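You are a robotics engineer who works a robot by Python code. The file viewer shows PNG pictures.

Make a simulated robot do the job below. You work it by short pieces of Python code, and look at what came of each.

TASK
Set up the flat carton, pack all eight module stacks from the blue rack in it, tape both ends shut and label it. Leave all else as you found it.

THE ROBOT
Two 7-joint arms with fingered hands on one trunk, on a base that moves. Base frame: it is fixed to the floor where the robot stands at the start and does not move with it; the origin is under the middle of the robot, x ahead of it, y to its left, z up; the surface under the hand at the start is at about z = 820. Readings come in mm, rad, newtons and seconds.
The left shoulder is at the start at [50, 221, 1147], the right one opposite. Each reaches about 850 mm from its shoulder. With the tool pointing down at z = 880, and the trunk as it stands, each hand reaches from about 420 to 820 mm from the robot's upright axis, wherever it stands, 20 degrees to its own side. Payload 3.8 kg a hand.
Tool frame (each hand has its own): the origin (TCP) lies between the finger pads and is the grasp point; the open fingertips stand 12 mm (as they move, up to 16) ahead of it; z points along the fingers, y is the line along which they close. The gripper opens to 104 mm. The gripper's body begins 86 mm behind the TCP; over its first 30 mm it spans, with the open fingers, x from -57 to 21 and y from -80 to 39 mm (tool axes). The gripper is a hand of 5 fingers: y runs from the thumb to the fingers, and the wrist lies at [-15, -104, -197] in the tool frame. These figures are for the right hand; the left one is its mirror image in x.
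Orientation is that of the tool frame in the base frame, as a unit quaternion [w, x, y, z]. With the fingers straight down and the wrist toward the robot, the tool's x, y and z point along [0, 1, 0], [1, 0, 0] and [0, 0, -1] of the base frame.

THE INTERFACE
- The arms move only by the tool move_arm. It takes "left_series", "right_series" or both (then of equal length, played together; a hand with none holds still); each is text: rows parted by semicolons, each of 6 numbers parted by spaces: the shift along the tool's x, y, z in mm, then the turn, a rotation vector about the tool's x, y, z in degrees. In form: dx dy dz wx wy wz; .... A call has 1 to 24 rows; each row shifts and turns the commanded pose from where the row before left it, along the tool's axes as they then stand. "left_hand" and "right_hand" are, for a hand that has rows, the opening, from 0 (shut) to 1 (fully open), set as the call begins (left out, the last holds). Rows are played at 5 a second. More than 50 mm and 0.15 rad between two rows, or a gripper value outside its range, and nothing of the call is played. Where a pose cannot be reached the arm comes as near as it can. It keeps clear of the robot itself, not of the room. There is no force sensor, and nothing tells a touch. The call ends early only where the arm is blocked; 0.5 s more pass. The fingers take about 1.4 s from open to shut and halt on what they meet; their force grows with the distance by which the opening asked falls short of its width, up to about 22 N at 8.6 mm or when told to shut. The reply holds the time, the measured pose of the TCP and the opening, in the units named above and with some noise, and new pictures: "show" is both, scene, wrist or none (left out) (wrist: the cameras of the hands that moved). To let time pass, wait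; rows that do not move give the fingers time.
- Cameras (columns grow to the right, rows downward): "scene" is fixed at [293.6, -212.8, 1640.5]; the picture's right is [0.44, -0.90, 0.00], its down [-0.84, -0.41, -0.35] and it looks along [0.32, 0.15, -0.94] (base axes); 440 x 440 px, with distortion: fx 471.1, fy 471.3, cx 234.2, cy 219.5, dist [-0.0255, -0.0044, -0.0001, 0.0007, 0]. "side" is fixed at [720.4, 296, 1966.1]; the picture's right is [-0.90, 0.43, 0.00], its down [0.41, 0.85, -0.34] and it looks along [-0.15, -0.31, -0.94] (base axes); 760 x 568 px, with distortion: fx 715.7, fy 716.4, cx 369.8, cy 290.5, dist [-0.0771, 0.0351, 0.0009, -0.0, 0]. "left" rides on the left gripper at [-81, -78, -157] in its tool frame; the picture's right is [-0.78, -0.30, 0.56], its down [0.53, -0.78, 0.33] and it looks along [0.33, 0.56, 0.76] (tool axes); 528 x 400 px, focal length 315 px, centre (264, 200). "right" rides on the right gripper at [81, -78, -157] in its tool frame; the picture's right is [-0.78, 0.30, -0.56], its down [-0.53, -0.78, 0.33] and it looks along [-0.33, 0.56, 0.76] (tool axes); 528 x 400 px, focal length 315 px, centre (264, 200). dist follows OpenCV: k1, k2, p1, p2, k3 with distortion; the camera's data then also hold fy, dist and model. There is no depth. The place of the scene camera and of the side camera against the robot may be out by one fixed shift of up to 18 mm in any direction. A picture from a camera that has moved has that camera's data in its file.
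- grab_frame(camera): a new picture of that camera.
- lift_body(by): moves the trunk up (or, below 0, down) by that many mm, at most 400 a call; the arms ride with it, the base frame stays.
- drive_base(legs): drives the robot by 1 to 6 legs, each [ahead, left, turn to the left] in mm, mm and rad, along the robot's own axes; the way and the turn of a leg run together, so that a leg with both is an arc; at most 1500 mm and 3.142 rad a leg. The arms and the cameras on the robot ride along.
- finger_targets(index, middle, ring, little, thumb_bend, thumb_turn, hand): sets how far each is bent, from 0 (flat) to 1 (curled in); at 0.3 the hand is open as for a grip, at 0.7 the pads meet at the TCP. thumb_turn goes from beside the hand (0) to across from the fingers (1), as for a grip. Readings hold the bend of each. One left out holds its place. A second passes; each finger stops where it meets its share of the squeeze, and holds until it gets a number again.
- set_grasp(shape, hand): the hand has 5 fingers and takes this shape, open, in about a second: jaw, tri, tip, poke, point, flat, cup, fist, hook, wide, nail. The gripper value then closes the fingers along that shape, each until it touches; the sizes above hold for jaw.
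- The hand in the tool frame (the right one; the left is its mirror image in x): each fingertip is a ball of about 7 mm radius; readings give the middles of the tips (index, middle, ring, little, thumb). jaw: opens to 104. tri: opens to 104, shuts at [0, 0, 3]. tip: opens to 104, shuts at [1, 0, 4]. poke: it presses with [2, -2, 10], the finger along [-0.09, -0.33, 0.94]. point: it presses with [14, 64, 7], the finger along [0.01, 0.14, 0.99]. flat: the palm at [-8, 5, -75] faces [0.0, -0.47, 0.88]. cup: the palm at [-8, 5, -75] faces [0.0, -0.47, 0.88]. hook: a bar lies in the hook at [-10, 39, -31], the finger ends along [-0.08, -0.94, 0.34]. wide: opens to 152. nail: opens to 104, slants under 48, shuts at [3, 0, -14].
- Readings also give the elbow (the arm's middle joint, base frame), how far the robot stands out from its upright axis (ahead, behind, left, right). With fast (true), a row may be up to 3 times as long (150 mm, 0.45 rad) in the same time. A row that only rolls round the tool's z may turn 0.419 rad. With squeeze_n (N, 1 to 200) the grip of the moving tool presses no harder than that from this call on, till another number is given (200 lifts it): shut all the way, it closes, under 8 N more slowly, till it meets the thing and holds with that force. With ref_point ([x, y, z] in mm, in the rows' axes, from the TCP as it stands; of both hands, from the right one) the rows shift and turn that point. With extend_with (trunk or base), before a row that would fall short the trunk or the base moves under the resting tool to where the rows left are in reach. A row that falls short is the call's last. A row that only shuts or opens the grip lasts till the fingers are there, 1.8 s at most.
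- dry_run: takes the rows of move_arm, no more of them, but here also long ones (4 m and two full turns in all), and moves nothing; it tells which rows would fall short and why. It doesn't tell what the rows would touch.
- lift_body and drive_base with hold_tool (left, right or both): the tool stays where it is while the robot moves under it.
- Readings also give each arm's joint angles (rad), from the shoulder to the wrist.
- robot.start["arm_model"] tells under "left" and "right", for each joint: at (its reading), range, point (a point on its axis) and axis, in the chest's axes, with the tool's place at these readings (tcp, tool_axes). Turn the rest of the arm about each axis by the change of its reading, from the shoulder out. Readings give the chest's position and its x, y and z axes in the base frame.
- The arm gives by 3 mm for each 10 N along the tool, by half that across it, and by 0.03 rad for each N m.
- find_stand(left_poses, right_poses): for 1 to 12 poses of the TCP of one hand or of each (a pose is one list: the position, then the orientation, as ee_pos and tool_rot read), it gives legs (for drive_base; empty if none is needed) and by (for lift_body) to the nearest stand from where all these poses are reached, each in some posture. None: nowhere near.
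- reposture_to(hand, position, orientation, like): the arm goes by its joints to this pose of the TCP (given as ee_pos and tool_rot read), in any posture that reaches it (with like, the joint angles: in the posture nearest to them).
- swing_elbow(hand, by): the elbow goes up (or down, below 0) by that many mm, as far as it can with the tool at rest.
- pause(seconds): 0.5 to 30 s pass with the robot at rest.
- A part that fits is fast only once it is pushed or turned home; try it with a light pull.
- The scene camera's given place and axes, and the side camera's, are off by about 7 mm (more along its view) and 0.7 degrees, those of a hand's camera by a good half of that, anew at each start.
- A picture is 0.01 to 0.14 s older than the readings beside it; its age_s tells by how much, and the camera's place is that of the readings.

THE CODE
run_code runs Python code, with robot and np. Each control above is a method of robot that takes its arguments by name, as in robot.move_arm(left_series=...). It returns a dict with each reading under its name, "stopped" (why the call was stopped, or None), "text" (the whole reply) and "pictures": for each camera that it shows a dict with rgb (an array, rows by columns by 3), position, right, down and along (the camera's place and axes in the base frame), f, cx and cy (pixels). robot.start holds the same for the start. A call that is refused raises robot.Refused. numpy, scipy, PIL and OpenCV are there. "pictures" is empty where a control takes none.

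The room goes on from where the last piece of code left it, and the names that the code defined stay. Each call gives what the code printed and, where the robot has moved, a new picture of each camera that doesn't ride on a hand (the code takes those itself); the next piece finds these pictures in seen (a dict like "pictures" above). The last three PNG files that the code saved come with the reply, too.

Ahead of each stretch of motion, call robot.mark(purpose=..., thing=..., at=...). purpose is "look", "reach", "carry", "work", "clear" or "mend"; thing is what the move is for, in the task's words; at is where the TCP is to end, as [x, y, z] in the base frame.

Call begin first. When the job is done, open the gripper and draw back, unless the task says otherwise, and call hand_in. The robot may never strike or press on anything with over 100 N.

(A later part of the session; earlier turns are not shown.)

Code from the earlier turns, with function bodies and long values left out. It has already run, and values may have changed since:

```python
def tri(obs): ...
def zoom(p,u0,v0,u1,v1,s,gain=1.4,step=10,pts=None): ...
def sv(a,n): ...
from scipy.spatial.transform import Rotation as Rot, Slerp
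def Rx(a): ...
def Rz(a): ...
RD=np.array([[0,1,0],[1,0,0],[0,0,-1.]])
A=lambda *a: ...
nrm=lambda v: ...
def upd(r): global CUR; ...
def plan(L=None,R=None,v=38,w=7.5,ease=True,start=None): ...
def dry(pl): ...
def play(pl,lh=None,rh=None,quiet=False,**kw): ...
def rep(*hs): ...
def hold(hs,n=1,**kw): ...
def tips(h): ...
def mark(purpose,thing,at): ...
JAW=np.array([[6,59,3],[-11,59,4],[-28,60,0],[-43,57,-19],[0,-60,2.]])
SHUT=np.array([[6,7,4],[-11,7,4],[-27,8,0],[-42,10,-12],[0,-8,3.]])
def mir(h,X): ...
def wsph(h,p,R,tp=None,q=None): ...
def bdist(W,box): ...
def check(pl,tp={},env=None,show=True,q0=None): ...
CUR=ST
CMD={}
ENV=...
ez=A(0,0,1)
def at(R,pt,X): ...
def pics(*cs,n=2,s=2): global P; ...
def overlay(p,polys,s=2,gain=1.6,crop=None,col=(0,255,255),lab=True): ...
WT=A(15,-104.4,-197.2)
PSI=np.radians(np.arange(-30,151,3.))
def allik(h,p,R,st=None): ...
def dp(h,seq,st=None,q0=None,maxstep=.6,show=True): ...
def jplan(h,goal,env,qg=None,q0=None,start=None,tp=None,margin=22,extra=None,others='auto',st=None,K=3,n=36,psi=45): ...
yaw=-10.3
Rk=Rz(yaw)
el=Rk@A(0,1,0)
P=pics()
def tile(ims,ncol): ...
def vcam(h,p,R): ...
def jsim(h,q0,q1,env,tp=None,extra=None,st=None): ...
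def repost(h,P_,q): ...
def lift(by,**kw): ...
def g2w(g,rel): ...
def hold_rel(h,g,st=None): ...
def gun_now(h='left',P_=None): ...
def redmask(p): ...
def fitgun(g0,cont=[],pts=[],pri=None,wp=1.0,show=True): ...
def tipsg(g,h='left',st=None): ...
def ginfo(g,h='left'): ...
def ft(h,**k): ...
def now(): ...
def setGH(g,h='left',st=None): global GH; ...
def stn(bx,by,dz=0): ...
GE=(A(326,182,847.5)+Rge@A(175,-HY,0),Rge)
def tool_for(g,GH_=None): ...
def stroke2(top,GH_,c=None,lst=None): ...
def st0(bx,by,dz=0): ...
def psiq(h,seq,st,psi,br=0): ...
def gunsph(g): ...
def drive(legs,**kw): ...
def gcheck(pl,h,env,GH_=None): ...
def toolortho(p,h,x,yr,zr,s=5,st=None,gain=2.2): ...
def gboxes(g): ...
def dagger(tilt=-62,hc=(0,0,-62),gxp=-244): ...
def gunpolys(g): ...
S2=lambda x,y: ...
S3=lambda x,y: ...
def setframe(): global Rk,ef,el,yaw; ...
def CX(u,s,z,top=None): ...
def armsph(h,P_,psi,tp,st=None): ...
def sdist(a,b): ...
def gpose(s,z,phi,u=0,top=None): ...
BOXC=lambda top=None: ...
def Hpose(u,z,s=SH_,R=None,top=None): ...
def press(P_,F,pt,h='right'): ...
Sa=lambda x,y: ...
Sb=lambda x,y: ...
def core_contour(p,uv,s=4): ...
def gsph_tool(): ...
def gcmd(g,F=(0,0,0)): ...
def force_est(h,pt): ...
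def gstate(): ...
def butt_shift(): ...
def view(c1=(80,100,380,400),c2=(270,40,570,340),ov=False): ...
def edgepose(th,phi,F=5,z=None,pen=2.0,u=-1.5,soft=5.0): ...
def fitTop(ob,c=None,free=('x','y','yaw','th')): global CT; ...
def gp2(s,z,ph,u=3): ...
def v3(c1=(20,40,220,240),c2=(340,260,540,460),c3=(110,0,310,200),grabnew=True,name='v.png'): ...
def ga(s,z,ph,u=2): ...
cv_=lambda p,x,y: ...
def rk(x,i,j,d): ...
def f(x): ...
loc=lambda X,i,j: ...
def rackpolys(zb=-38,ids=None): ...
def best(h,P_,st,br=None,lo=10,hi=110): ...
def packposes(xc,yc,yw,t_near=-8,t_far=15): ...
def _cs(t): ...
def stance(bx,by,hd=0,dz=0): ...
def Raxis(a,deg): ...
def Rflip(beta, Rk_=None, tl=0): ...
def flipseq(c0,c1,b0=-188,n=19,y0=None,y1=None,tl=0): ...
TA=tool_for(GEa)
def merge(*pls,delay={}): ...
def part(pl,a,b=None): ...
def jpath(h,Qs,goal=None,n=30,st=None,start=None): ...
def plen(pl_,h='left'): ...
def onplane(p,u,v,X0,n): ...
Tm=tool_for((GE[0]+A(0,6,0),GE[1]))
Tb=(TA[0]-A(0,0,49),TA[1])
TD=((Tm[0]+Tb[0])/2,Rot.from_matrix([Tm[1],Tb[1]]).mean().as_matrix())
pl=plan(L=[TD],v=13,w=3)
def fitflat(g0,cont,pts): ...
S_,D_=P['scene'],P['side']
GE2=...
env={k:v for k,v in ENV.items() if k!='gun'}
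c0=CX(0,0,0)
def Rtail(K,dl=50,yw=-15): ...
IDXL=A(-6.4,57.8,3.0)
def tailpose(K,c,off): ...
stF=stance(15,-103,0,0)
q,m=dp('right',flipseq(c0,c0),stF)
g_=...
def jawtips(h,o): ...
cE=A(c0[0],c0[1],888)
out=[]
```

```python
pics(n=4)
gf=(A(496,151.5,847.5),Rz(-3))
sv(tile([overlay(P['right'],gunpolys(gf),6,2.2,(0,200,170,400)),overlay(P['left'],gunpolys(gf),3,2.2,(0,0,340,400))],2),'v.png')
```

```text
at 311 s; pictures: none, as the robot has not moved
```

View /workdir/runs/start0/v.png

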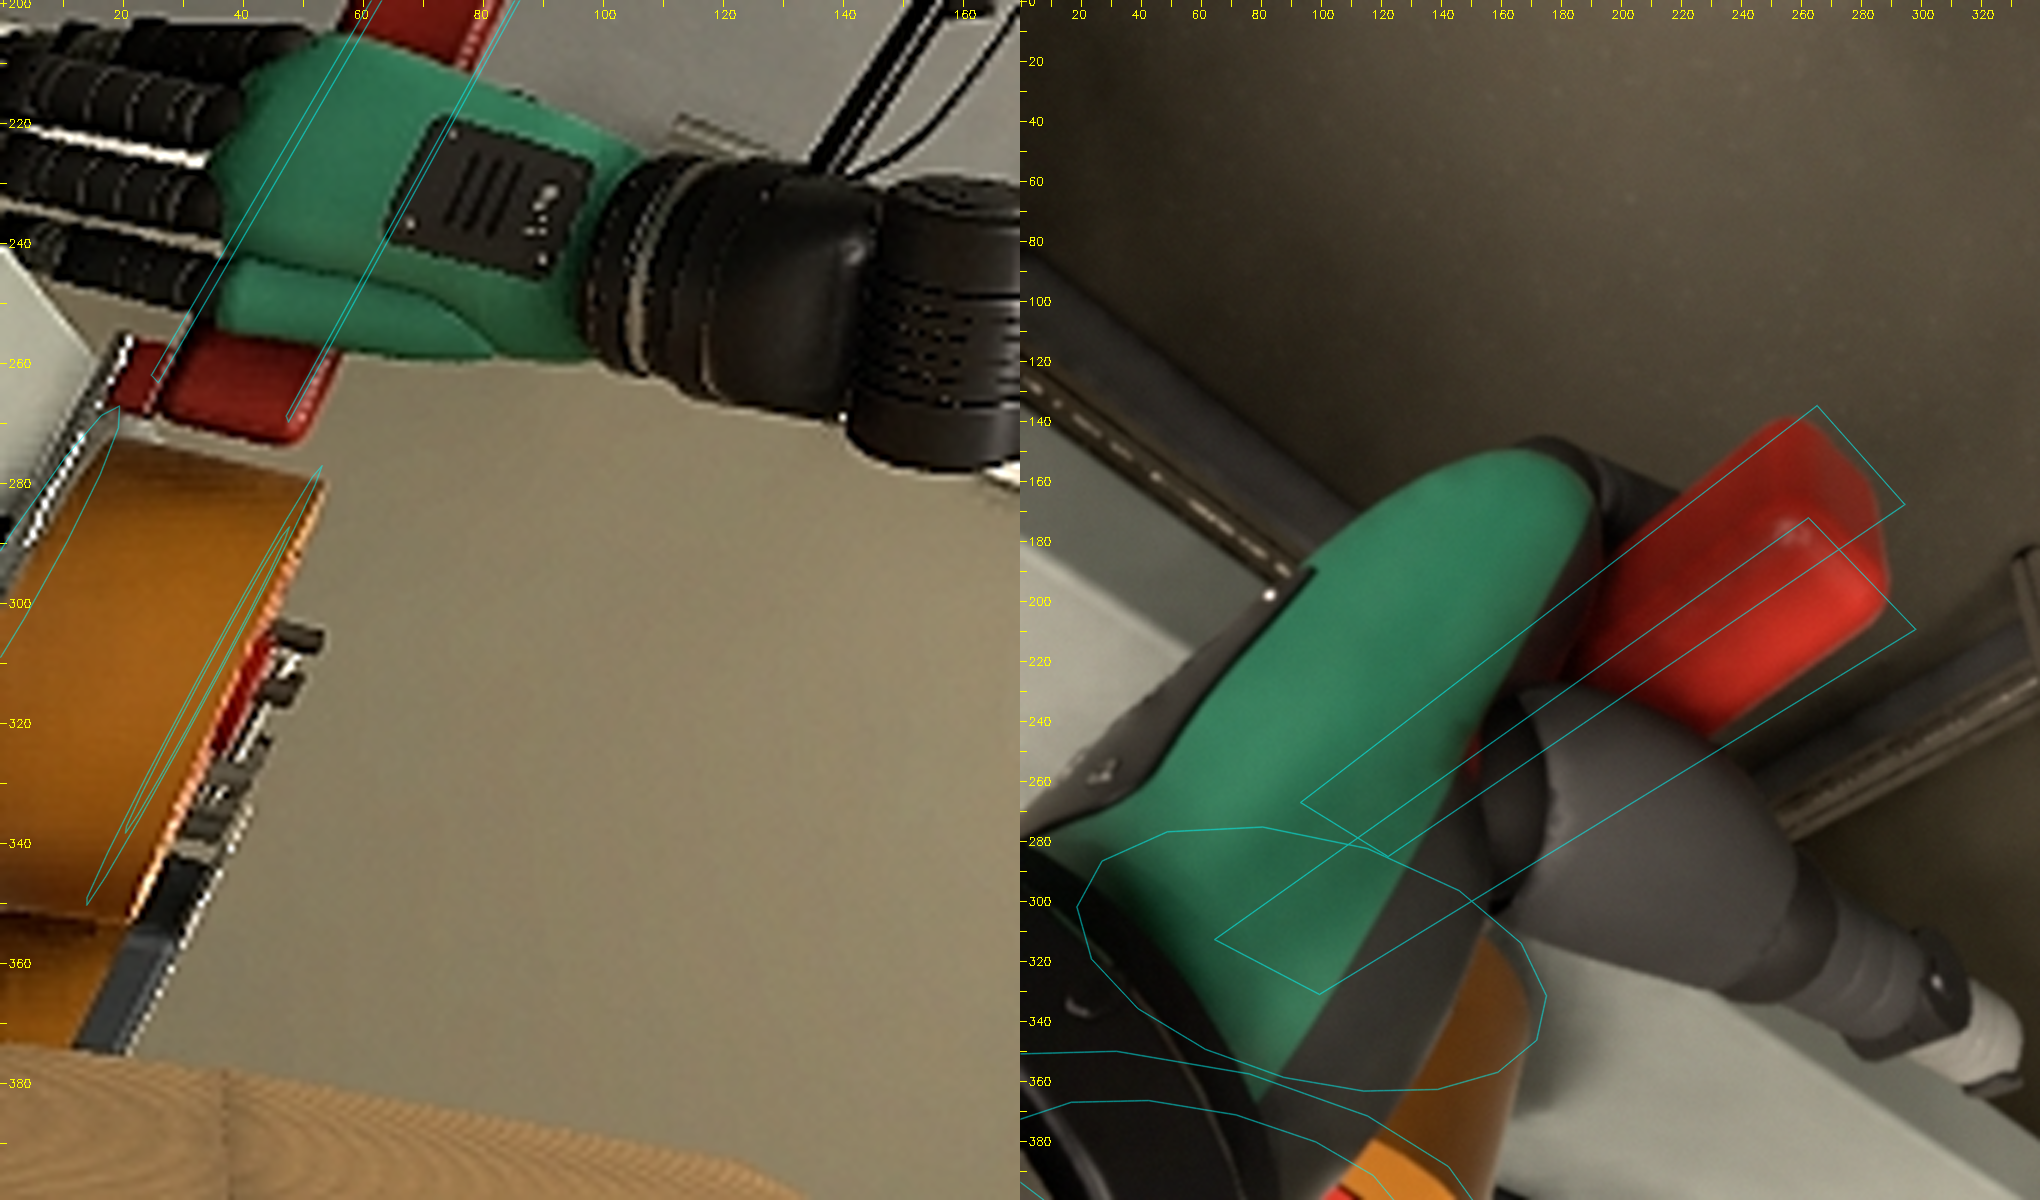

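```python
GE2=gf; env={k:v for k,v in ENV.items() if k!='gun'}; env.update(gboxes(GE2)); env['carton']=BOXC()
def Rtail(K): return K@Rz(-40)@Rx(-45)@RD@Rx(20)
DRV=A(179,0,0)
LT=tailpose(Rk,A(c0[0],c0[1],946),0); print(Rtail(Rk).round(2), Rtail(Rk).T@el)
LA=(LT[0]+el*45+ez*55-DRV,LT[1])
p,R=CMD['left']; w1=(p-R[:,2]*14+ez*5,R); w2=(p-R[:,2]*88+ez*10,R)
Q,M,El=allik('left',*w2); qa=Q[np.abs(Q[:,1]-np.array(CUR['left_joint angles'])).sum(1).argmin(),1]
Q,M,El=allik('left',*LA); qb=Q[np.abs(PSI-np.radians(95)).argmin(),1]
tpl=jawtips('left',.93)
w_=jplan('left',LA,env,qg=qb,q0=qa,start=w2,tp=tpl,margin=25)
pl=plan(L=[w1,w2]+w_,v=[12,30]+[40]*7,w=8); o=check(pl,tp={'left':tpl},env=env); print(dry(pl)); print([w[0].round().tolist() for w in w_])
for k in range(0,14):
    W,N=wsph('left',*pl['left'][k],tpl); d=bdist(W,env['ghandle']); print(k,round(d.min()),N[d.argmin()],end='; ')
```

```text
[[ 0.53  0.44 -0.72]
 [ 0.47 -0.87 -0.18]
 [-0.71 -0.24 -0.66]] [ 0.54 -0.79 -0.29]
jplan left len 183 mm 88 deg clear short by 1 min 18 qg [ 1.89  0.74 -1.91  0.82 -0.55  1.81  2.53]
left 16 rows, ik err 0.1 q [ 1.93  0.73 -2.02  0.82 -0.48  1.79  2.5 ] {'table': (11, 'finger', 0), 'ghandle': (-2, 'finger', 0), 'groll': (21, 'finger', 0), 'gplate': (2, 'finger', 0)}
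hand-hand 244 at row 3
every row is in reach
[[254.0, 173.0, 891.0], [266.0, 172.0, 914.0], [284.0, 173.0, 932.0], [301.0, 174.0, 951.0], [315.0, 175.0, 971.0], [329.0, 175.0, 992.0], [344.0, 177.0, 1012.0]]
0 -2 finger; 1 3 finger; 2 16 finger; 3 26 tip; 4 25 tip; 5 28 tip; 6 32 tip; 7 35 tip; 8 40 tip; 9 48 tip; 10 58 tip; 11 72 tip; 12 87 tip; 13 104 tip;
at 311 s; pictures: scene, side
```

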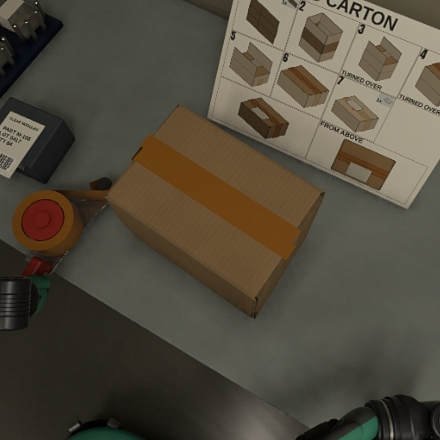

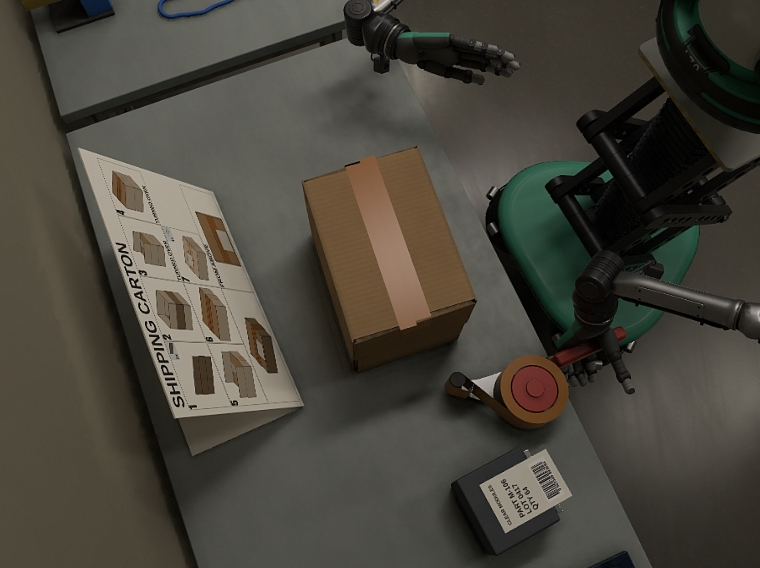

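```python
def Rcontact(c,roll,K=None):
    # tool orientation with tool direction c pointing along -el ; roll: angle of the wrist round the normal (0 = above, + = toward the robot)
    K=Rk if K is None else K; c=nrm(c); w=nrm(WT-c*(WT@c)); Bt=np.array([c,w,np.cross(c,w)]).T
    a=np.radians(roll); n=A(0,-1,0); r=A(-np.sin(a),0,np.cos(a)); return K@np.array([n,r,np.cross(n,r)]).T@Bt.T
out=[]
for op in (1.0,.6):
  tp=jawtips('left',op)
  for cx in (-.35,-.5,-.65):
    for cy in (.2,.35,.5):
      c=A(cx,cy,np.sqrt(1-cx*cx-cy*cy))
      if c[2]<.6: continue
      for roll in range(-90,91,15):
        R=Rcontact(c,roll); off=(tp@R.T)@el; off=off-off[0]
        if off[1:4].min()<4 or off[4]<20: continue
        T=at(R,tp[0],cE+el*139); W,N=armsph('left',T,70,tp,stF)
        cl=min(bdist(W,b).min() for n,b in env.items() if n!='carton')
        ms=[]
        for z in (888,990):
            Q,M,El=allik('left',*at(R,tp[0],cE+el*139+ez*(z-888)),stF); ms.append([M[np.abs(PSI-np.radians(ps)).argmin()] for ps in (50,70,90)])
        ms=np.min(ms,0); out.append((op,cx,cy,roll,round(cl),off.round().tolist(),ms[:,0].round(2).tolist(),ms[:,1].round(2).tolist()))
ok=[o for o in out if o[4]>10]
for o in sorted(ok,key=lambda o:-max(o[7][1:]))[:6]: print('b1',o)
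for o in sorted(ok,key=lambda o:-min(o[6][1],.5)-o[4]/50)[:6]: print('b0',o)
```

```text
b1 (1.0, -0.65, 0.2, -15, 19, [0.0, 10.0, 24.0, 48.0, 28.0], [0.23, 0.4, 0.38], [0.23, 0.4, 0.3])
b1 (0.6, -0.65, 0.2, -15, 20, [0.0, 11.0, 24.0, 46.0, 20.0], [0.24, 0.4, 0.4], [0.24, 0.4, 0.27])
b1 (1.0, -0.5, 0.2, 0, 14, [0.0, 8.0, 19.0, 43.0, 28.0], [0.45, 0.58, 0.25], [0.45, 0.36, 0.19])
b1 (1.0, -0.5, 0.35, -30, 16, [0.0, 8.0, 19.0, 43.0, 45.0], [0.18, 0.31, 0.18], [0.18, 0.31, 0.22])
b1 (1.0, -0.65, 0.2, -30, 14, [0.0, 10.0, 24.0, 48.0, 28.0], [0.04, 0.18, 0.31], [0.04, 0.18, 0.31])
b1 (0.6, -0.5, 0.35, -30, 18, [0.0, 8.0, 19.0, 40.0, 31.0], [0.19, 0.31, 0.2], [0.19, 0.31, 0.2])
b0 (1.0, -0.65, 0.35, 0, 33, [0.0, 10.0, 24.0, 47.0, 46.0], [0.48, 0.65, 0.32], [0.04, -0.05, -0.08])
b0 (0.6, -0.65, 0.35, 0, 32, [0.0, 11.0, 24.0, 45.0, 32.0], [0.48, 0.66, 0.34], [0.02, -0.06, -0.08])
b0 (0.6, -0.65, 0.2, 15, 31, [0.0, 11.0, 24.0, 46.0, 20.0], [0.65, 0.75, 0.39], [0.15, 0.08, -0.1])
b0 (0.6, -0.65, 0.35, -15, 32, [0.0, 11.0, 24.0, 45.0, 32.0], [0.3, 0.45, 0.34], [0.17, 0.1, -0.03])
b0 (1.0, -0.65, 0.35, -15, 31, [0.0, 10.0, 24.0, 47.0, 46.0], [0.29, 0.45, 0.32], [0.2, 0.12, -0.01])
b0 (1.0, -0.5, 0.35, 0, 28, [0.0, 8.0, 19.0, 43.0, 45.0], [0.51, 0.5, 0.16], [0.06, -0.04, -0.08])
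at 311 s; pictures: none, as the robot has not moved
```

```python
def Rtail(K): return Rcontact(A(-.63,.27,.73),-22,K)
LT=tailpose(Rk,A(c0[0],c0[1],946),0)
LA=(LT[0]+el*45+ez*55-DRV,LT[1])
Q,M,El=allik('left',*LA); qb=Q[np.abs(PSI-np.radians(90)).argmin(),1]; print(M[::5,1].round(2))
w_=jplan('left',LA,env,qg=qb,q0=qa,start=w2,tp=tpl,margin=25)
pl=plan(L=[w1,w2]+w_,v=[12,30]+[40]*7,w=8); o=check(pl,tp={'left':tpl},env=env); d=dry(pl); print(d); print([w[0].round().tolist() for w in w_])
if 'every row' in d:
    mark('clear','tape gun',LA[0]); play(pl,lh=1.0)
    r=upd(robot.set_grasp(shape='jaw',hand='right')); rep('right'); print(CUR['right_fingertips'])
    view((0,100,300,400),(330,190,630,490))
```

```text
[-0.54 -0.45 -0.33 -0.2  -0.07  0.06  0.18  0.28  0.28  0.16 -0.01 -0.28 -0.52]
jplan left len 205 mm 247 deg clear short by 0 min 18 qg [ 1.92  0.96 -1.87  1.13 -0.57  1.64 -2.72]
left 36 rows, ik err 0.1 q [ 2.    0.94 -2.01  1.13 -0.49  1.62 -2.76] {'table': (11, 'finger', 0), 'ghandle': (-2, 'finger', 0), 'groll': (21, 'finger', 0), 'gplate': (2, 'finger', 0)}
hand-hand 236 at row 4
every row is in reach
[[284.0, 166.0, 902.0], [310.0, 160.0, 938.0], [326.0, 156.0, 969.0], [333.0, 156.0, 994.0], [334.0, 155.0, 1011.0], [332.0, 150.0, 1026.0], [329.0, 151.0, 1039.0]]
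left t=318.7 pos [ 329.1  149.4 1038.6] err [ 0.18 -1.18 -0.63] rot err [-0.22  0.19 -0.09] w 101.0 bend [0.31, 0.3, 0.3, 0.3, 0.31, 0.99] q [ 1.87  0.96 -1.79  1.13 -0.6   1.66 -2.71]
right t=319.6 pos [ 297.5 -237.   980.6] err [ 0.81  0.91 -0.45] rot err [-0.23  0.06 -0.03] w 100.0 bend [0.3, 0.29, 0.25, 0.23, 0.33, 0.89] q [ 0.94  0.83 -0.86  1.32 -0.42  1.76  0.08]
[[6.4, 58.7, 2.9], [-11.0, 61.8, 3.2], [-28.7, 66.9, -2.1], [-44.7, 61.5, -22.1], [9.6, -52.0, 3.8]]
butt [    nan     nan -3731.4] right tips [[-247.0, -207.0, -34.0], [-247.0, -206.0, -16.0], [-250.0, -212.0, 2.0], [-242.0, -231.0, 17.0], [-137.0, -205.0, -53.0]]
at 320 s; pictures: scene, side, v.png
```

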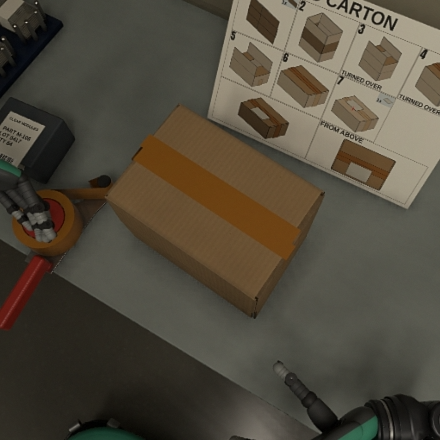

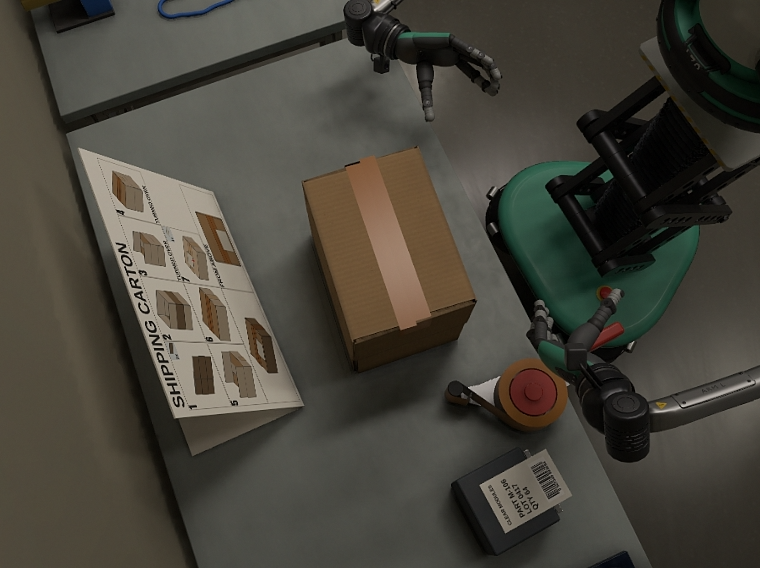

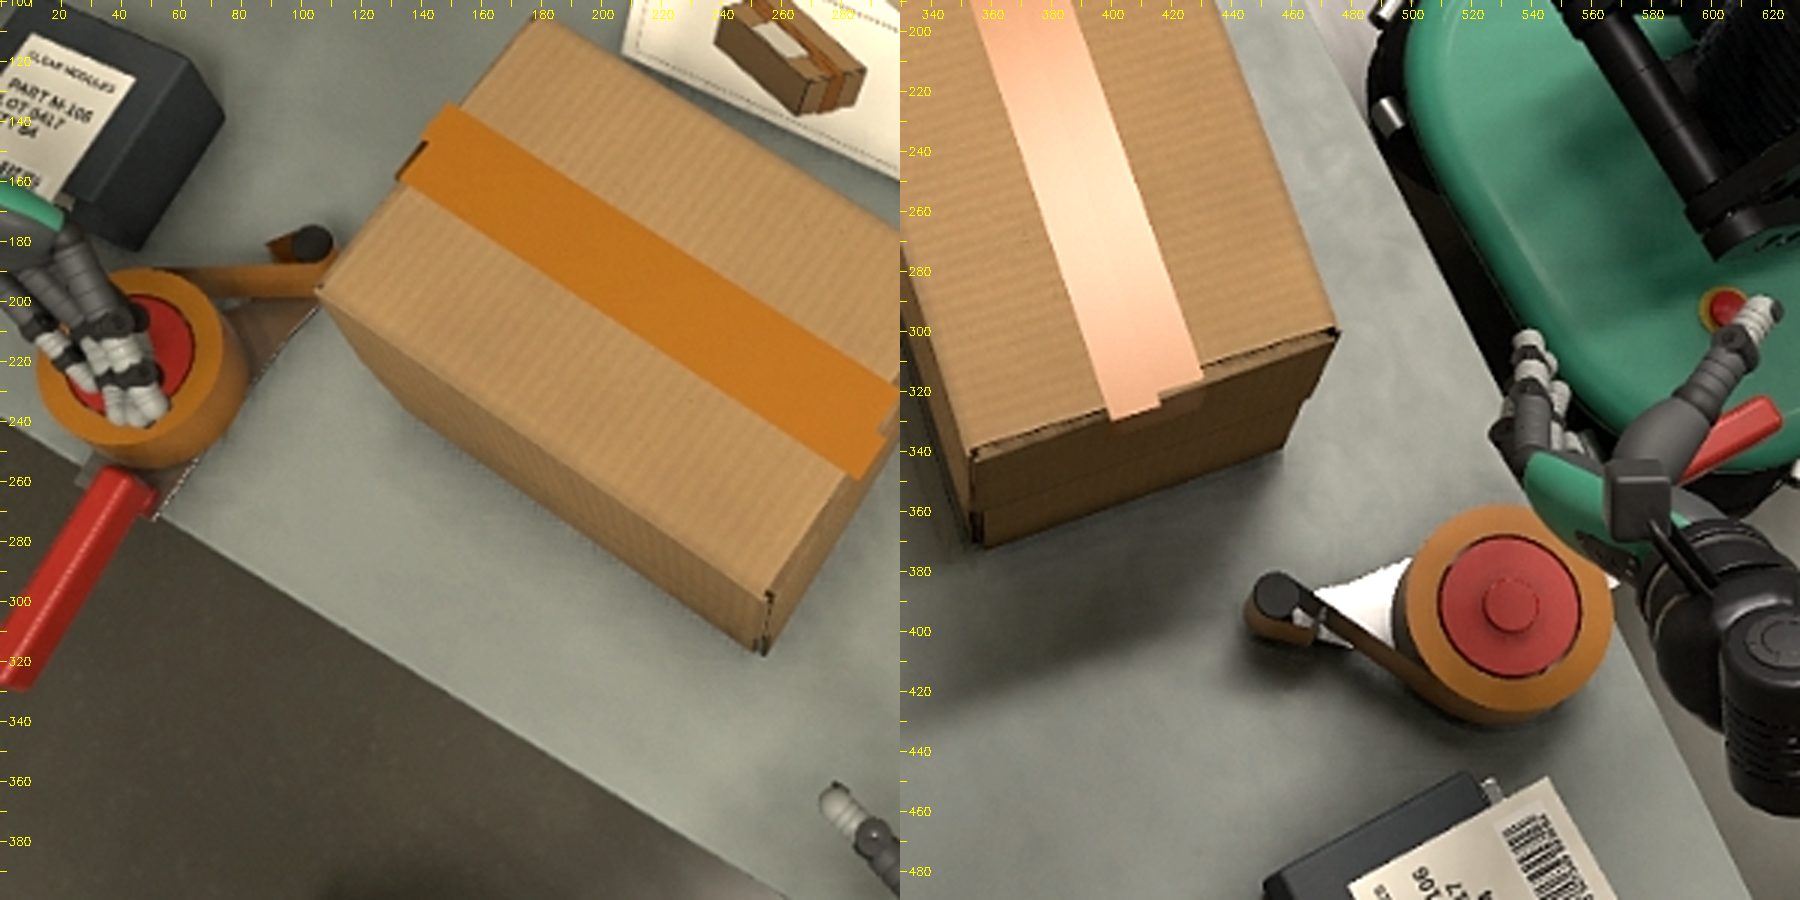

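```python
pSide0=P['side']; stSide0=CUR
for h in ('left','right'):
    for d in (0,90,179):
        W,N=wsph(h,CMD[h][0]+A(d,0,0),CMD[h][1]); print(h,d,{n:round(bdist(W,b).min()) for n,b in env.items() if bdist(W,b).min()<70})
mark('reach','carton',CMD['right'][0]+DRV)
drive([[179,0,0]])
pics()
sv(tile([zoom(P['left'],0,0,528,400,2,1.8),zoom(P['right'],0,0,528,400,2,1.8)],2),'v.png')
```

```text
left 0 {}
left 90 {'carton': 33}
left 179 {'carton': 46}
right 0 {'table': 48}
right 90 {'table': 48, 'carton': 53}
right 179 {'table': 48, 'carton': 39}
None ['trunk travel left (down, up): [-225.0, 232.0]', 'robot x, y, heading: [10.4, -103.1, 0.001]', 'stands out: [613.0, 373.0, 505.0, 496.0]', 'chest position: [26.0, -101.0, 1151.6]', 'chest axes: [[0.9899, 0.0011, -0.142], [-0.0011, 1.0, -0.0001], [0.142, 0.0002, 0.9899]]']
csync left [175.41   1.18  -0.55] 0.17
csync right [176.29   0.22  -0.21] 0.28
left t=322.1 pos [ 505.6  150.9 1039.1] err [ 1.26 -0.86  0.42] rot err [-0.    0.14 -0.11] w 101.0 bend [0.31, 0.3, 0.3, 0.3, 0.31, 0.99] q [ 1.88  0.97 -1.79  1.14 -0.61  1.65 -2.71]
right t=322.1 pos [ 473.2 -238.7  981.8] err [ 0.22 -1.01  0.96] rot err [-0.02 -0.   -0.02] w 103.8 bend [0.3, 0.3, 0.3, 0.32, 0.33, 0.97] q [ 0.94  0.83 -0.86  1.32 -0.42  1.76  0.08]
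at 322 s; pictures: scene, side
```

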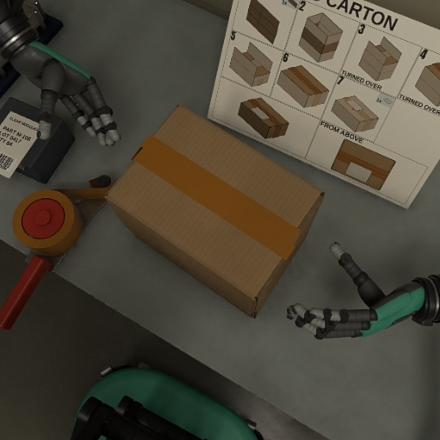

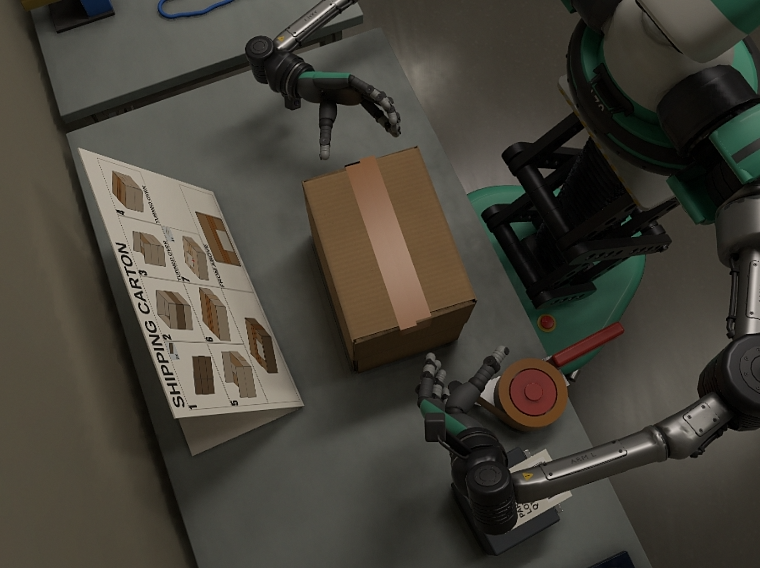

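View /workdir/runs/start0/v.png

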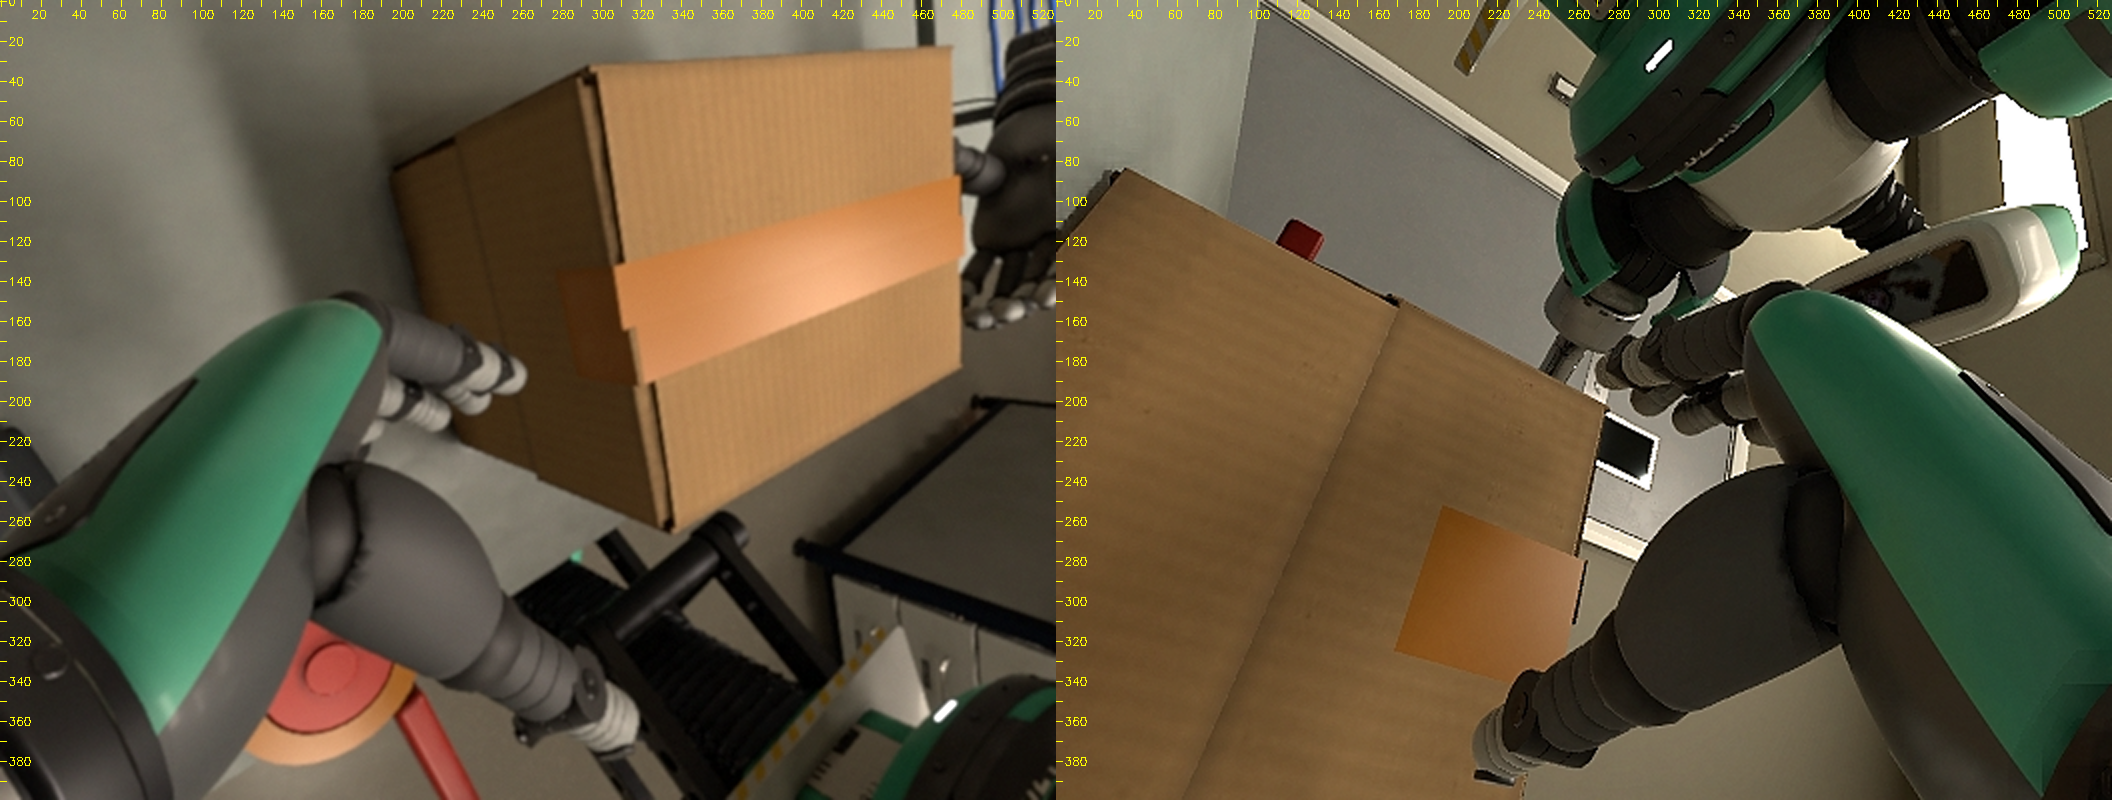

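```python
S_,D_,L_,R_=P['scene'],P['side'],P['left'],P['right']
fitTop([(S_,'B',2,105,196),(S_,'B',3,255.5,298.5),(S_,'C',2,323,193),(S_,'C',3,178.5,104),(D_,'C',3,353.5,340.5),(D_,'C',2,303.5,181.5),(D_,'B',3,417,147),(D_,'B',2,474.5,300),(L_,'C',3,295,34),(L_,'B',2,335,264),(L_,'C',2,475,23),(L_,'B',3,480,183),(R_,'B',3,274,202)],free=('x','y','yaw','th','z'))
for ob in ([(S_,105,196),(D_,474.5,300),(L_,335,264)],[(S_,178.5,104),(D_,353.5,340.5),(L_,295,34)],[(S_,255.5,298.5),(D_,417,147),(R_,274,202),(L_,480,183)],[(S_,323,193),(D_,303.5,181.5),(L_,475,23)]):
    X,e=tri(ob); print((Rk.T@(X-CX(0,0,0))).round(1),np.round(e,1))
c0=CX(0,0,0); ZA=946
tR=np.array(CUR['right_fingertips']); IDXL=np.array(CUR['left_fingertips'])[0]; print(tR,IDXL)
def grip(K,c,beta,sl=0,sr=0):
    return at(Rtail(K),IDXL,c+K@A(0,132+7-sl,0)), at(Rflip(beta,K),(-5,0,10),c-K@A(0,132-sr,0))
cS=A(c0[0],c0[1],ZA)
a=grip(Rk,cS,-188,-14,-14); b=grip(Rk,cS,-188,0,0); c=grip(Rk,cS,-188,10,4)
pl=plan(L=[a[0],b[0],c[0]],R=[a[1],b[1],c[1]],v=[28,12,7]); env['carton']=BOXC(); check(pl,env=env); d=dry(pl); print(d)
```

```text
fit rms 1.41 t [516.11 -58.97 958.91] th 92.5 {'x': 1.6, 'y': -0.4, 'yaw': -0.2, 'th': 0.5, 'z': 1.1}
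yaw -8.9 [516.11 -58.97 958.91] {'Ap': 95, 'Dp': 100, 'Bp': 90, 'Cp': 92, 'Bm': 1, 'Cm': -1} 92.5
[-92.2 125.8  -7.4] [1.6 0.1 1.5]
[ 89.9 133.6  -5.3] [0.7 2.1 2.7]
[ -91.2 -133.1   -6.6] [0.7 2.1 1.  1.6]
[  91.7 -126.2   -8.4] [2.1 2.8 4.4]
[[  5.8  58.2   3.9]
 [-11.   59.3   4. ]
 [-28.   59.3   0.6]
 [-42.9  56.2 -20.3]
 [  0.2 -59.3   2. ]] [-6.  56.8  2.5]
left 6 rows, ik err 0.3 q [ 1.77  0.94 -1.79  1.26 -0.63  1.46 -2.69] {'carton': (-10, 'tip', 5)}
right 6 rows, ik err 0.3 q [ 0.94  0.68 -0.89  1.18 -0.51  1.74  0.02] {'table': (8, 'cam', 5), 'carton': (-5, 'tip', 5)}
hand-hand 256 at row 5
every row is in reach
at 322 s; pictures: scene, side
```

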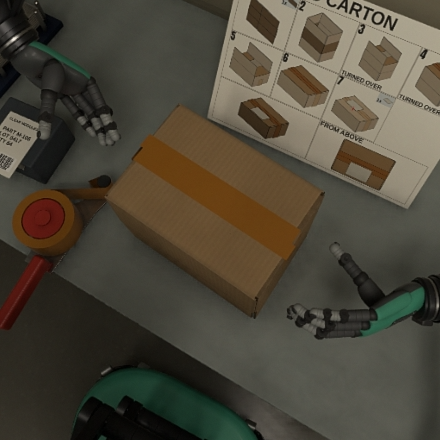

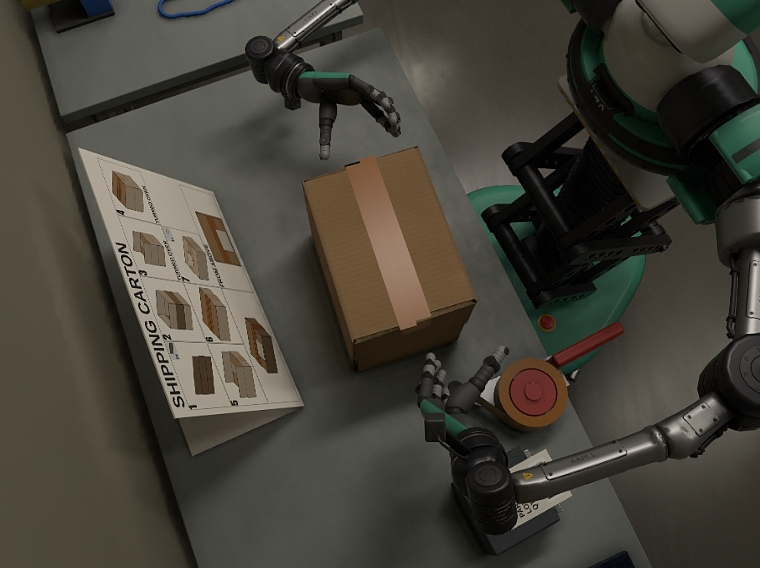

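```python
ZA=949; B0=-184
def grip(K,c,beta,sl=0,sr=0):
    return at(Rtail(K),IDXL,c+K@A(0,131.5+7-sl,0)), at(Rflip(beta,K,-3.0),(-5,0,10),c-K@A(0,131.5-sr,0))
cS=A(c0[0],c0[1],ZA)
a=grip(Rk,cS,B0,-14,-14); b=grip(Rk,cS,B0,0,0); c=grip(Rk,cS,B0,11,4)
pl=plan(L=[a[0],b[0],c[0]],R=[a[1],b[1],c[1]],v=[26,11,6]); check(pl,env=env)
mark('reach','carton',c[1][0]); play(pl)
for h,i in (('left',0),('right',1)): print(force_est(h,tips(h)[i]), ((tips(h)-c0)@Rk).round().tolist())
view((80,80,400,400),(260,90,580,410))
```

```text
left 7 rows, ik err 0.2 q [ 1.78  0.94 -1.79  1.27 -0.62  1.46 -2.68] {'carton': (-11, 'tip', 6)}
right 7 rows, ik err 0.3 q [ 1.01  0.66 -0.94  1.13 -0.53  1.79 -0.04] {'table': (15, 'cam', 2), 'carton': (-7, 'ttip', 6)}
hand-hand 252 at row 6
left t=324.0 pos [505.3  99.8 988.4] err [3.37 6.32 1.78] rot err [ 1.01 -0.51  1.8 ] w 98.2 bend [0.32, 0.3, 0.3, 0.3, 0.33, 0.98] q [ 1.78  0.95 -1.78  1.27 -0.65  1.46 -2.66]
right t=324.0 pos [ 492.5 -201.   944.5] err [-2.48 -6.18  0.52] rot err [-0.18 -0.07  0.41] w 103.8 bend [0.3, 0.29, 0.3, 0.32, 0.3, 0.97] q [ 0.99  0.65 -0.91  1.12 -0.54  1.82 -0.03]
(array([ 0.59, -0.3 ,  1.05]), array([ 3.81,  0.87, -1.9 ])) [[-1.0, 139.0, -68.0], [-4.0, 145.0, -79.0], [-8.0, 158.0, -88.0], [-7.0, 183.0, -90.0], [-75.0, 168.0, 15.0]]
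(array([-0.1 , -0.04,  0.24]), array([-0.76, -0.5 , -0.42])) [[-60.0, -144.0, -74.0], [-61.0, -144.0, -57.0], [-59.0, -147.0, -40.0], [-53.0, -167.0, -25.0], [58.0, -138.0, -76.0]]
butt [   32.6    -8.9 -3679. ] right tips [[-60.0, -144.0, -74.0], [-61.0, -144.0, -57.0], [-59.0, -147.0, -40.0], [-53.0, -167.0, -25.0], [58.0, -138.0, -76.0]]
at 324 s; pictures: scene, side, v.png
```

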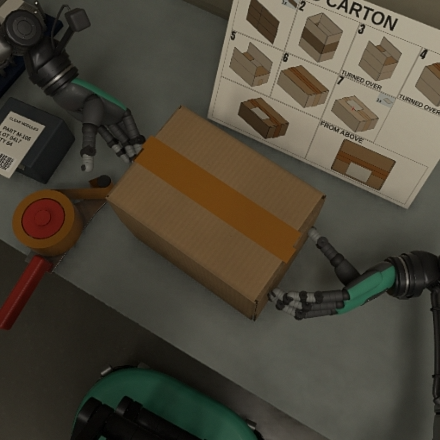

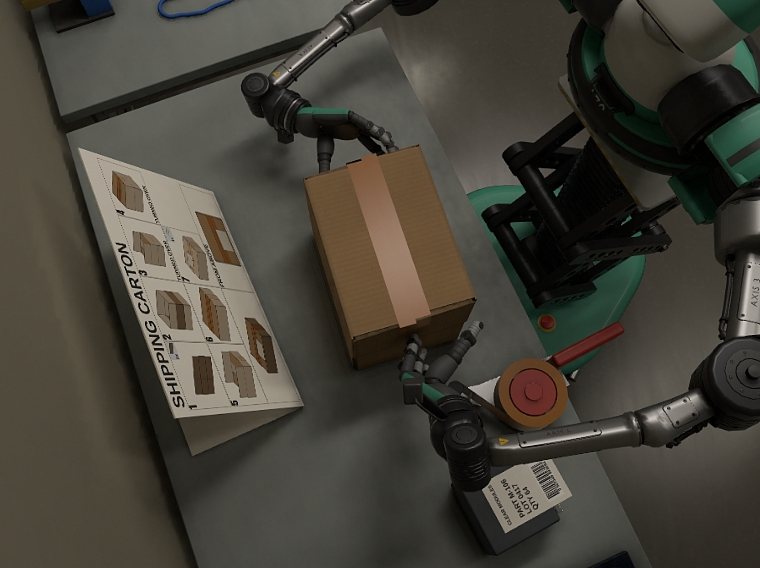

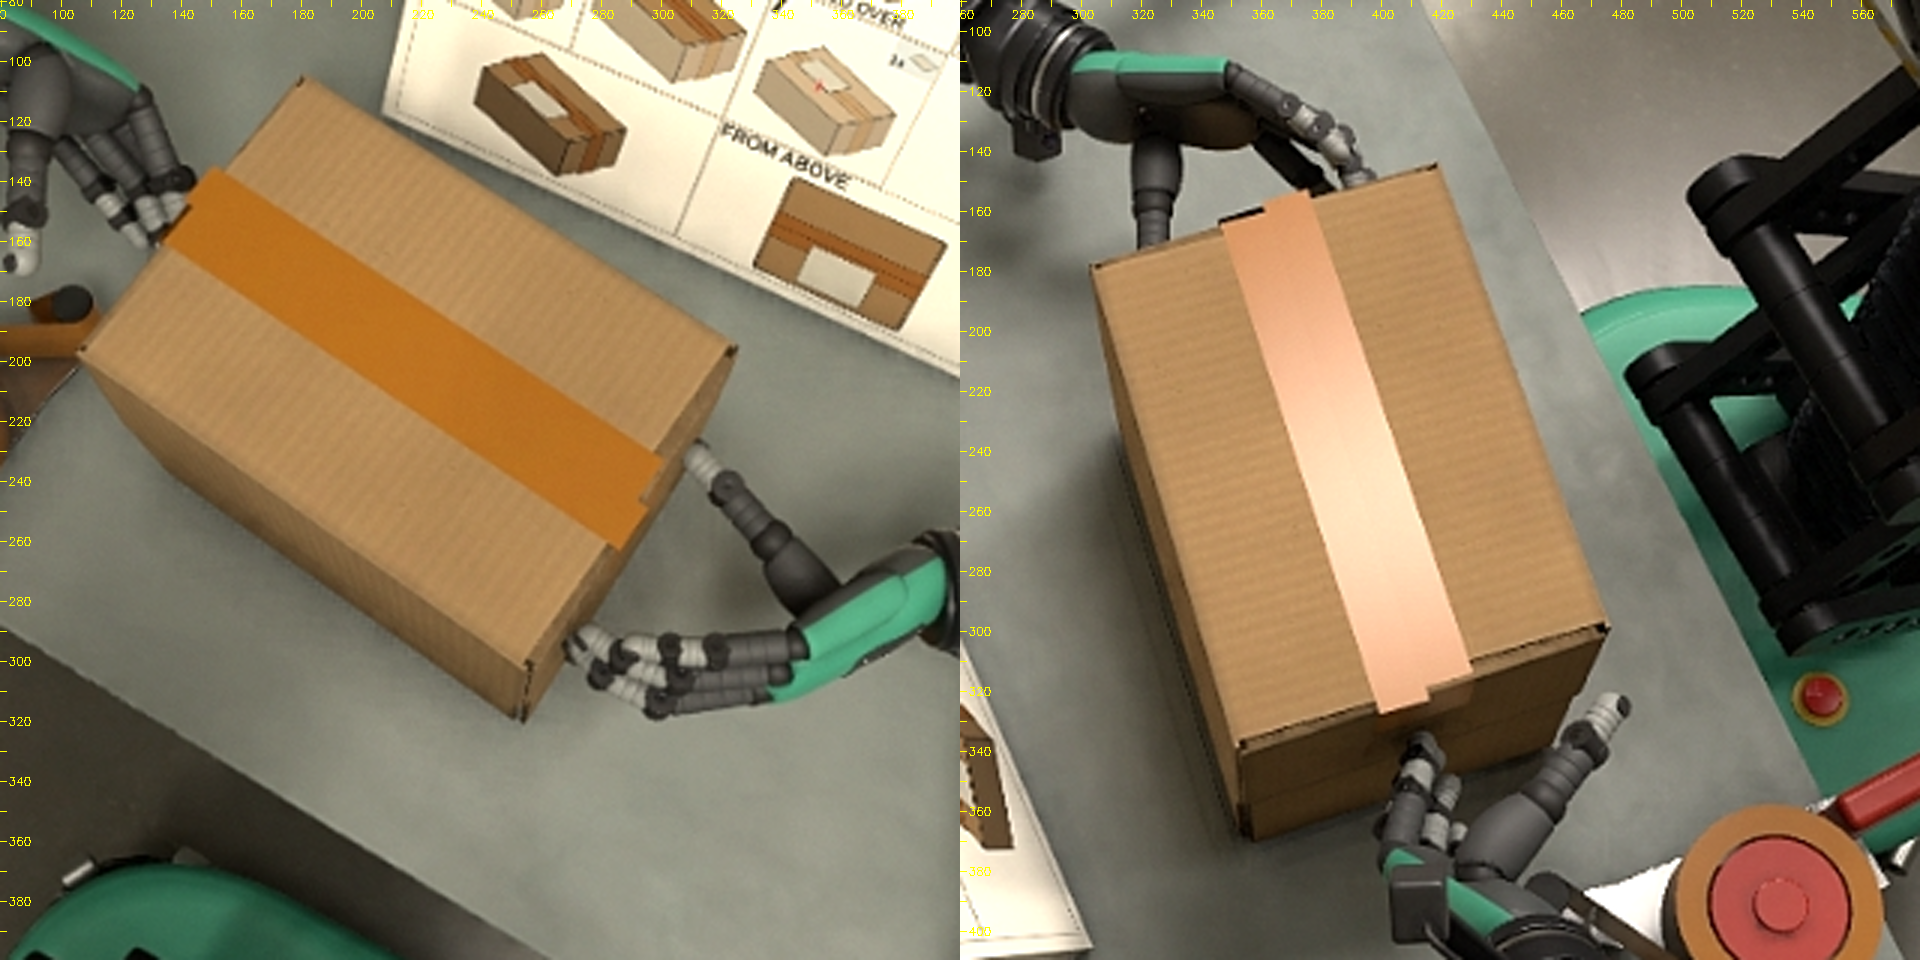

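```python
cEnd=A(508,-62,0); KE=Rz(-8.5)
Ls=[];Rs_=[];Cs=[]
ts=np.concatenate([[0.02],np.linspace(.08,1,13)])
for t in ts:
    a=np.radians(176*t); need=max(129*np.cos(a)+92*np.sin(a),-63*np.cos(a)+92*np.sin(a))
    mg=14 if t<.93 else 0
    if t<.3: need=max(need,129+29*min(1,t/.1)*1.0) if t>.05 else 129+6
    c=cS*(1-t)+cEnd*t; c[2]=820+need+mg; K=Rz(yaw+(-8.5-yaw)*t)
    l,r=grip(K,c,B0+176*t,8,3); Ls.append(l); Rs_.append(r); Cs.append(c)
print(np.array(Cs)[:,2].round())
env2={k:v for k,v in env.items() if k!='carton'}
pl=plan(L=Ls,R=Rs_,v=14,w=7); o=check(pl,env=env2); print(dry(pl)); print(np.array(o['right'])[::4].round(2))
```

```text
[969. 986. 992. 992. 984. 968. 944. 931. 941. 945. 943. 935. 922. 889.]
left 28 rows, ik err 0.3 q [ 1.6   0.94 -1.7   1.26 -0.7   1.4  -2.74] {'table': (37, 'tip', 27), 'gfront': (17, 'finger', 27)}
right 28 rows, ik err 0.3 q [-0.09  0.59 -0.18  2.02 -1.46  0.37 -2.63] {'table': (14, 'finger', 27)}
hand-hand 258 at row 0
every row is in reach
[[ 1.    0.64 -0.88  1.14 -0.57  1.8  -0.02]
 [ 0.99  0.71 -0.74  1.35 -0.79  1.74 -0.17]
 [ 0.88  0.75 -0.57  1.58 -1.1   1.65 -0.41]
 [ 0.63  0.75 -0.39  1.8  -1.45  1.49 -0.71]
 [ 0.4   0.76 -0.25  2.02 -1.71  1.25 -0.98]
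 [ 0.17  0.77 -0.17  2.17 -1.91  0.92 -1.29]
 [-0.02  0.75 -0.19  2.15 -1.91  0.47 -1.83]]
at 324 s; pictures: scene, side
```

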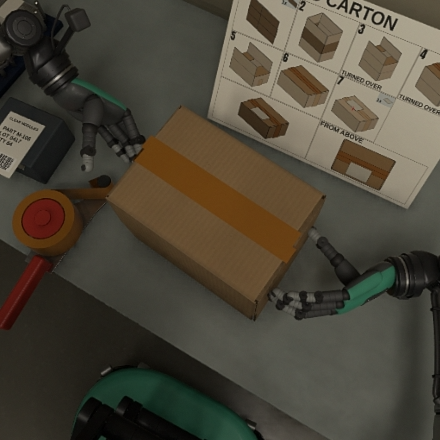

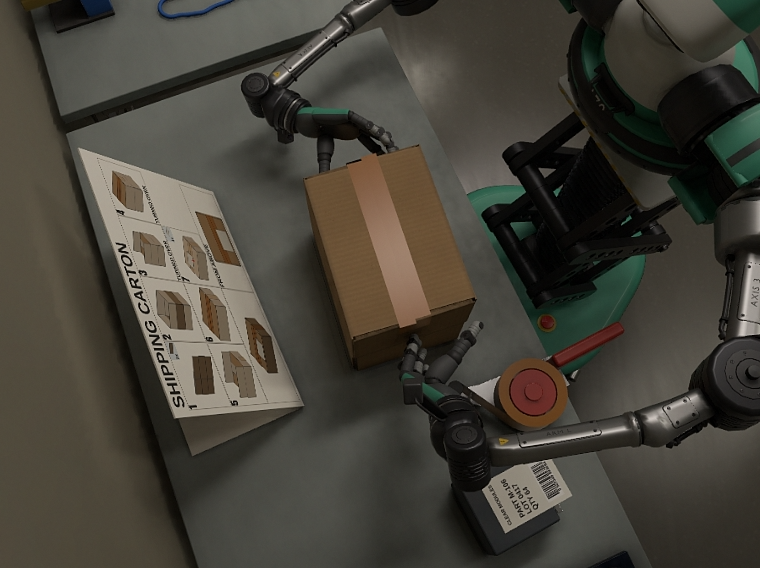

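```python
zs=[969,987,996,997,993,986,977,968,960,953,946,937,922,898]
Ls=[];Rs_=[]
for t,z in zip(ts,zs):
    c=cS*(1-t)+cEnd*t; c[2]=z; K=Rz(yaw+(-8.5-yaw)*t); l,r=grip(K,c,B0+176*t,8,3); Ls.append(l); Rs_.append(r)
pl=plan(L=Ls,R=Rs_,v=14,w=7); d=dry(pl); print(len(pl['left']),d); assert 'every' in d
mark('carry','carton',Rs_[-1][0]); play(part(pl,0,14))
```

```text
27 every row is in reach
left t=327.3 pos [ 500.5  100.7 1009.6] err [ 2.75  5.83 -0.26] rot err [ 1.28 -0.25  1.32] w 98.0 bend [0.32, 0.3, 0.3, 0.3, 0.33, 0.97] q [ 1.82  0.97 -1.78  1.29 -0.64  1.48 -2.62]
right t=327.3 pos [ 496.2 -203.4  970.9] err [ 0.16 -5.25 -1.39] rot err [-0.67  0.01 -0.1 ] w 94.1 bend [0.3, 0.3, 0.3, 0.32, 0.38, 0.97] q [ 0.87  1.06 -0.74  1.9  -1.25  1.18 -0.8 ]
at 327 s; pictures: scene, side
```

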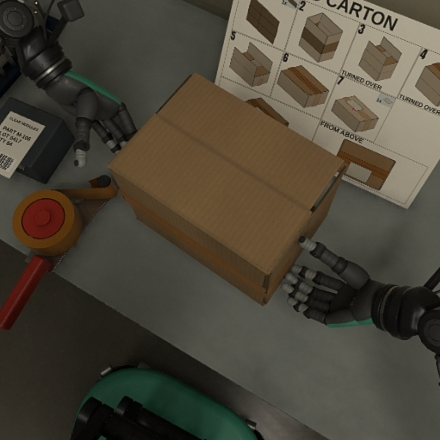

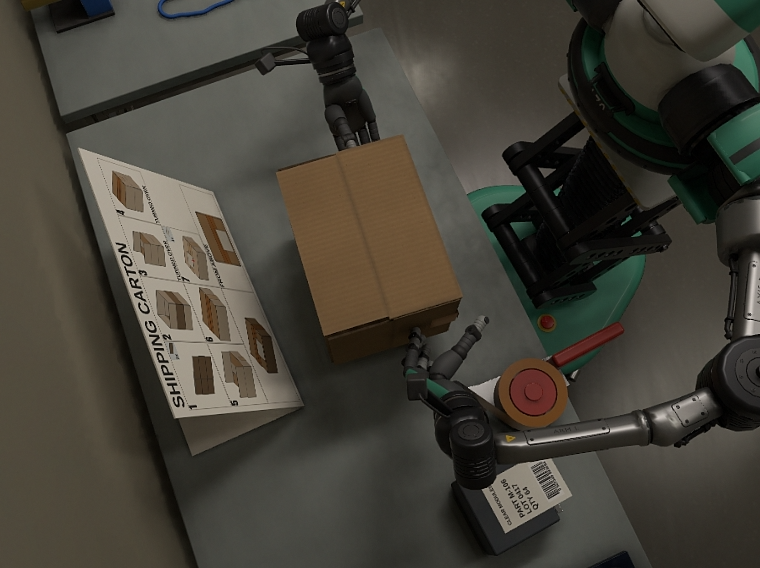

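```python
p2=part(pl,14); d=dry(p2); print(d); assert 'every' in d
play(p2)
for h in ('left','right'): print(((tips(h)-A(508,-62,820))@KE).round().tolist())
view((60,60,400,400),(260,70,600,410))
```

```text
every row is in reach
left t=332.5 pos [495.3  98.2 934. ] err [ 2.13  4.89 -1.62] rot err [ 1.35 -0.12  1.11] w 103.9 bend [0.28, 0.3, 0.3, 0.3, 0.3, 0.97] q [ 1.7   0.95 -1.82  1.28 -0.65  1.38 -2.73]
right t=332.5 pos [ 490.2 -205.5  901.9] err [ 2.49 -6.51 -1.12] rot err [-0.88 -0.16 -1.05] w 94.7 bend [0.3, 0.3, 0.3, 0.32, 0.38, 0.98] q [ 0.12  1.02 -0.55  2.04 -2.54 -0.08 -1.27]
[[5.0, 136.0, 72.0], [-5.0, 146.0, 63.0], [-10.0, 160.0, 54.0], [-8.0, 184.0, 52.0], [-76.0, 170.0, 157.0]]
[[62.0, -145.0, 80.0], [61.0, -145.0, 64.0], [59.0, -149.0, 46.0], [52.0, -169.0, 32.0], [-53.0, -138.0, 88.0]]
butt [  -10.6   -20.3 -3711.7] right tips [[56.0, -149.0, -117.0], [54.0, -149.0, -132.0], [52.0, -152.0, -150.0], [46.0, -173.0, -164.0], [-60.0, -143.0, -108.0]]
at 336 s; pictures: scene, side
```

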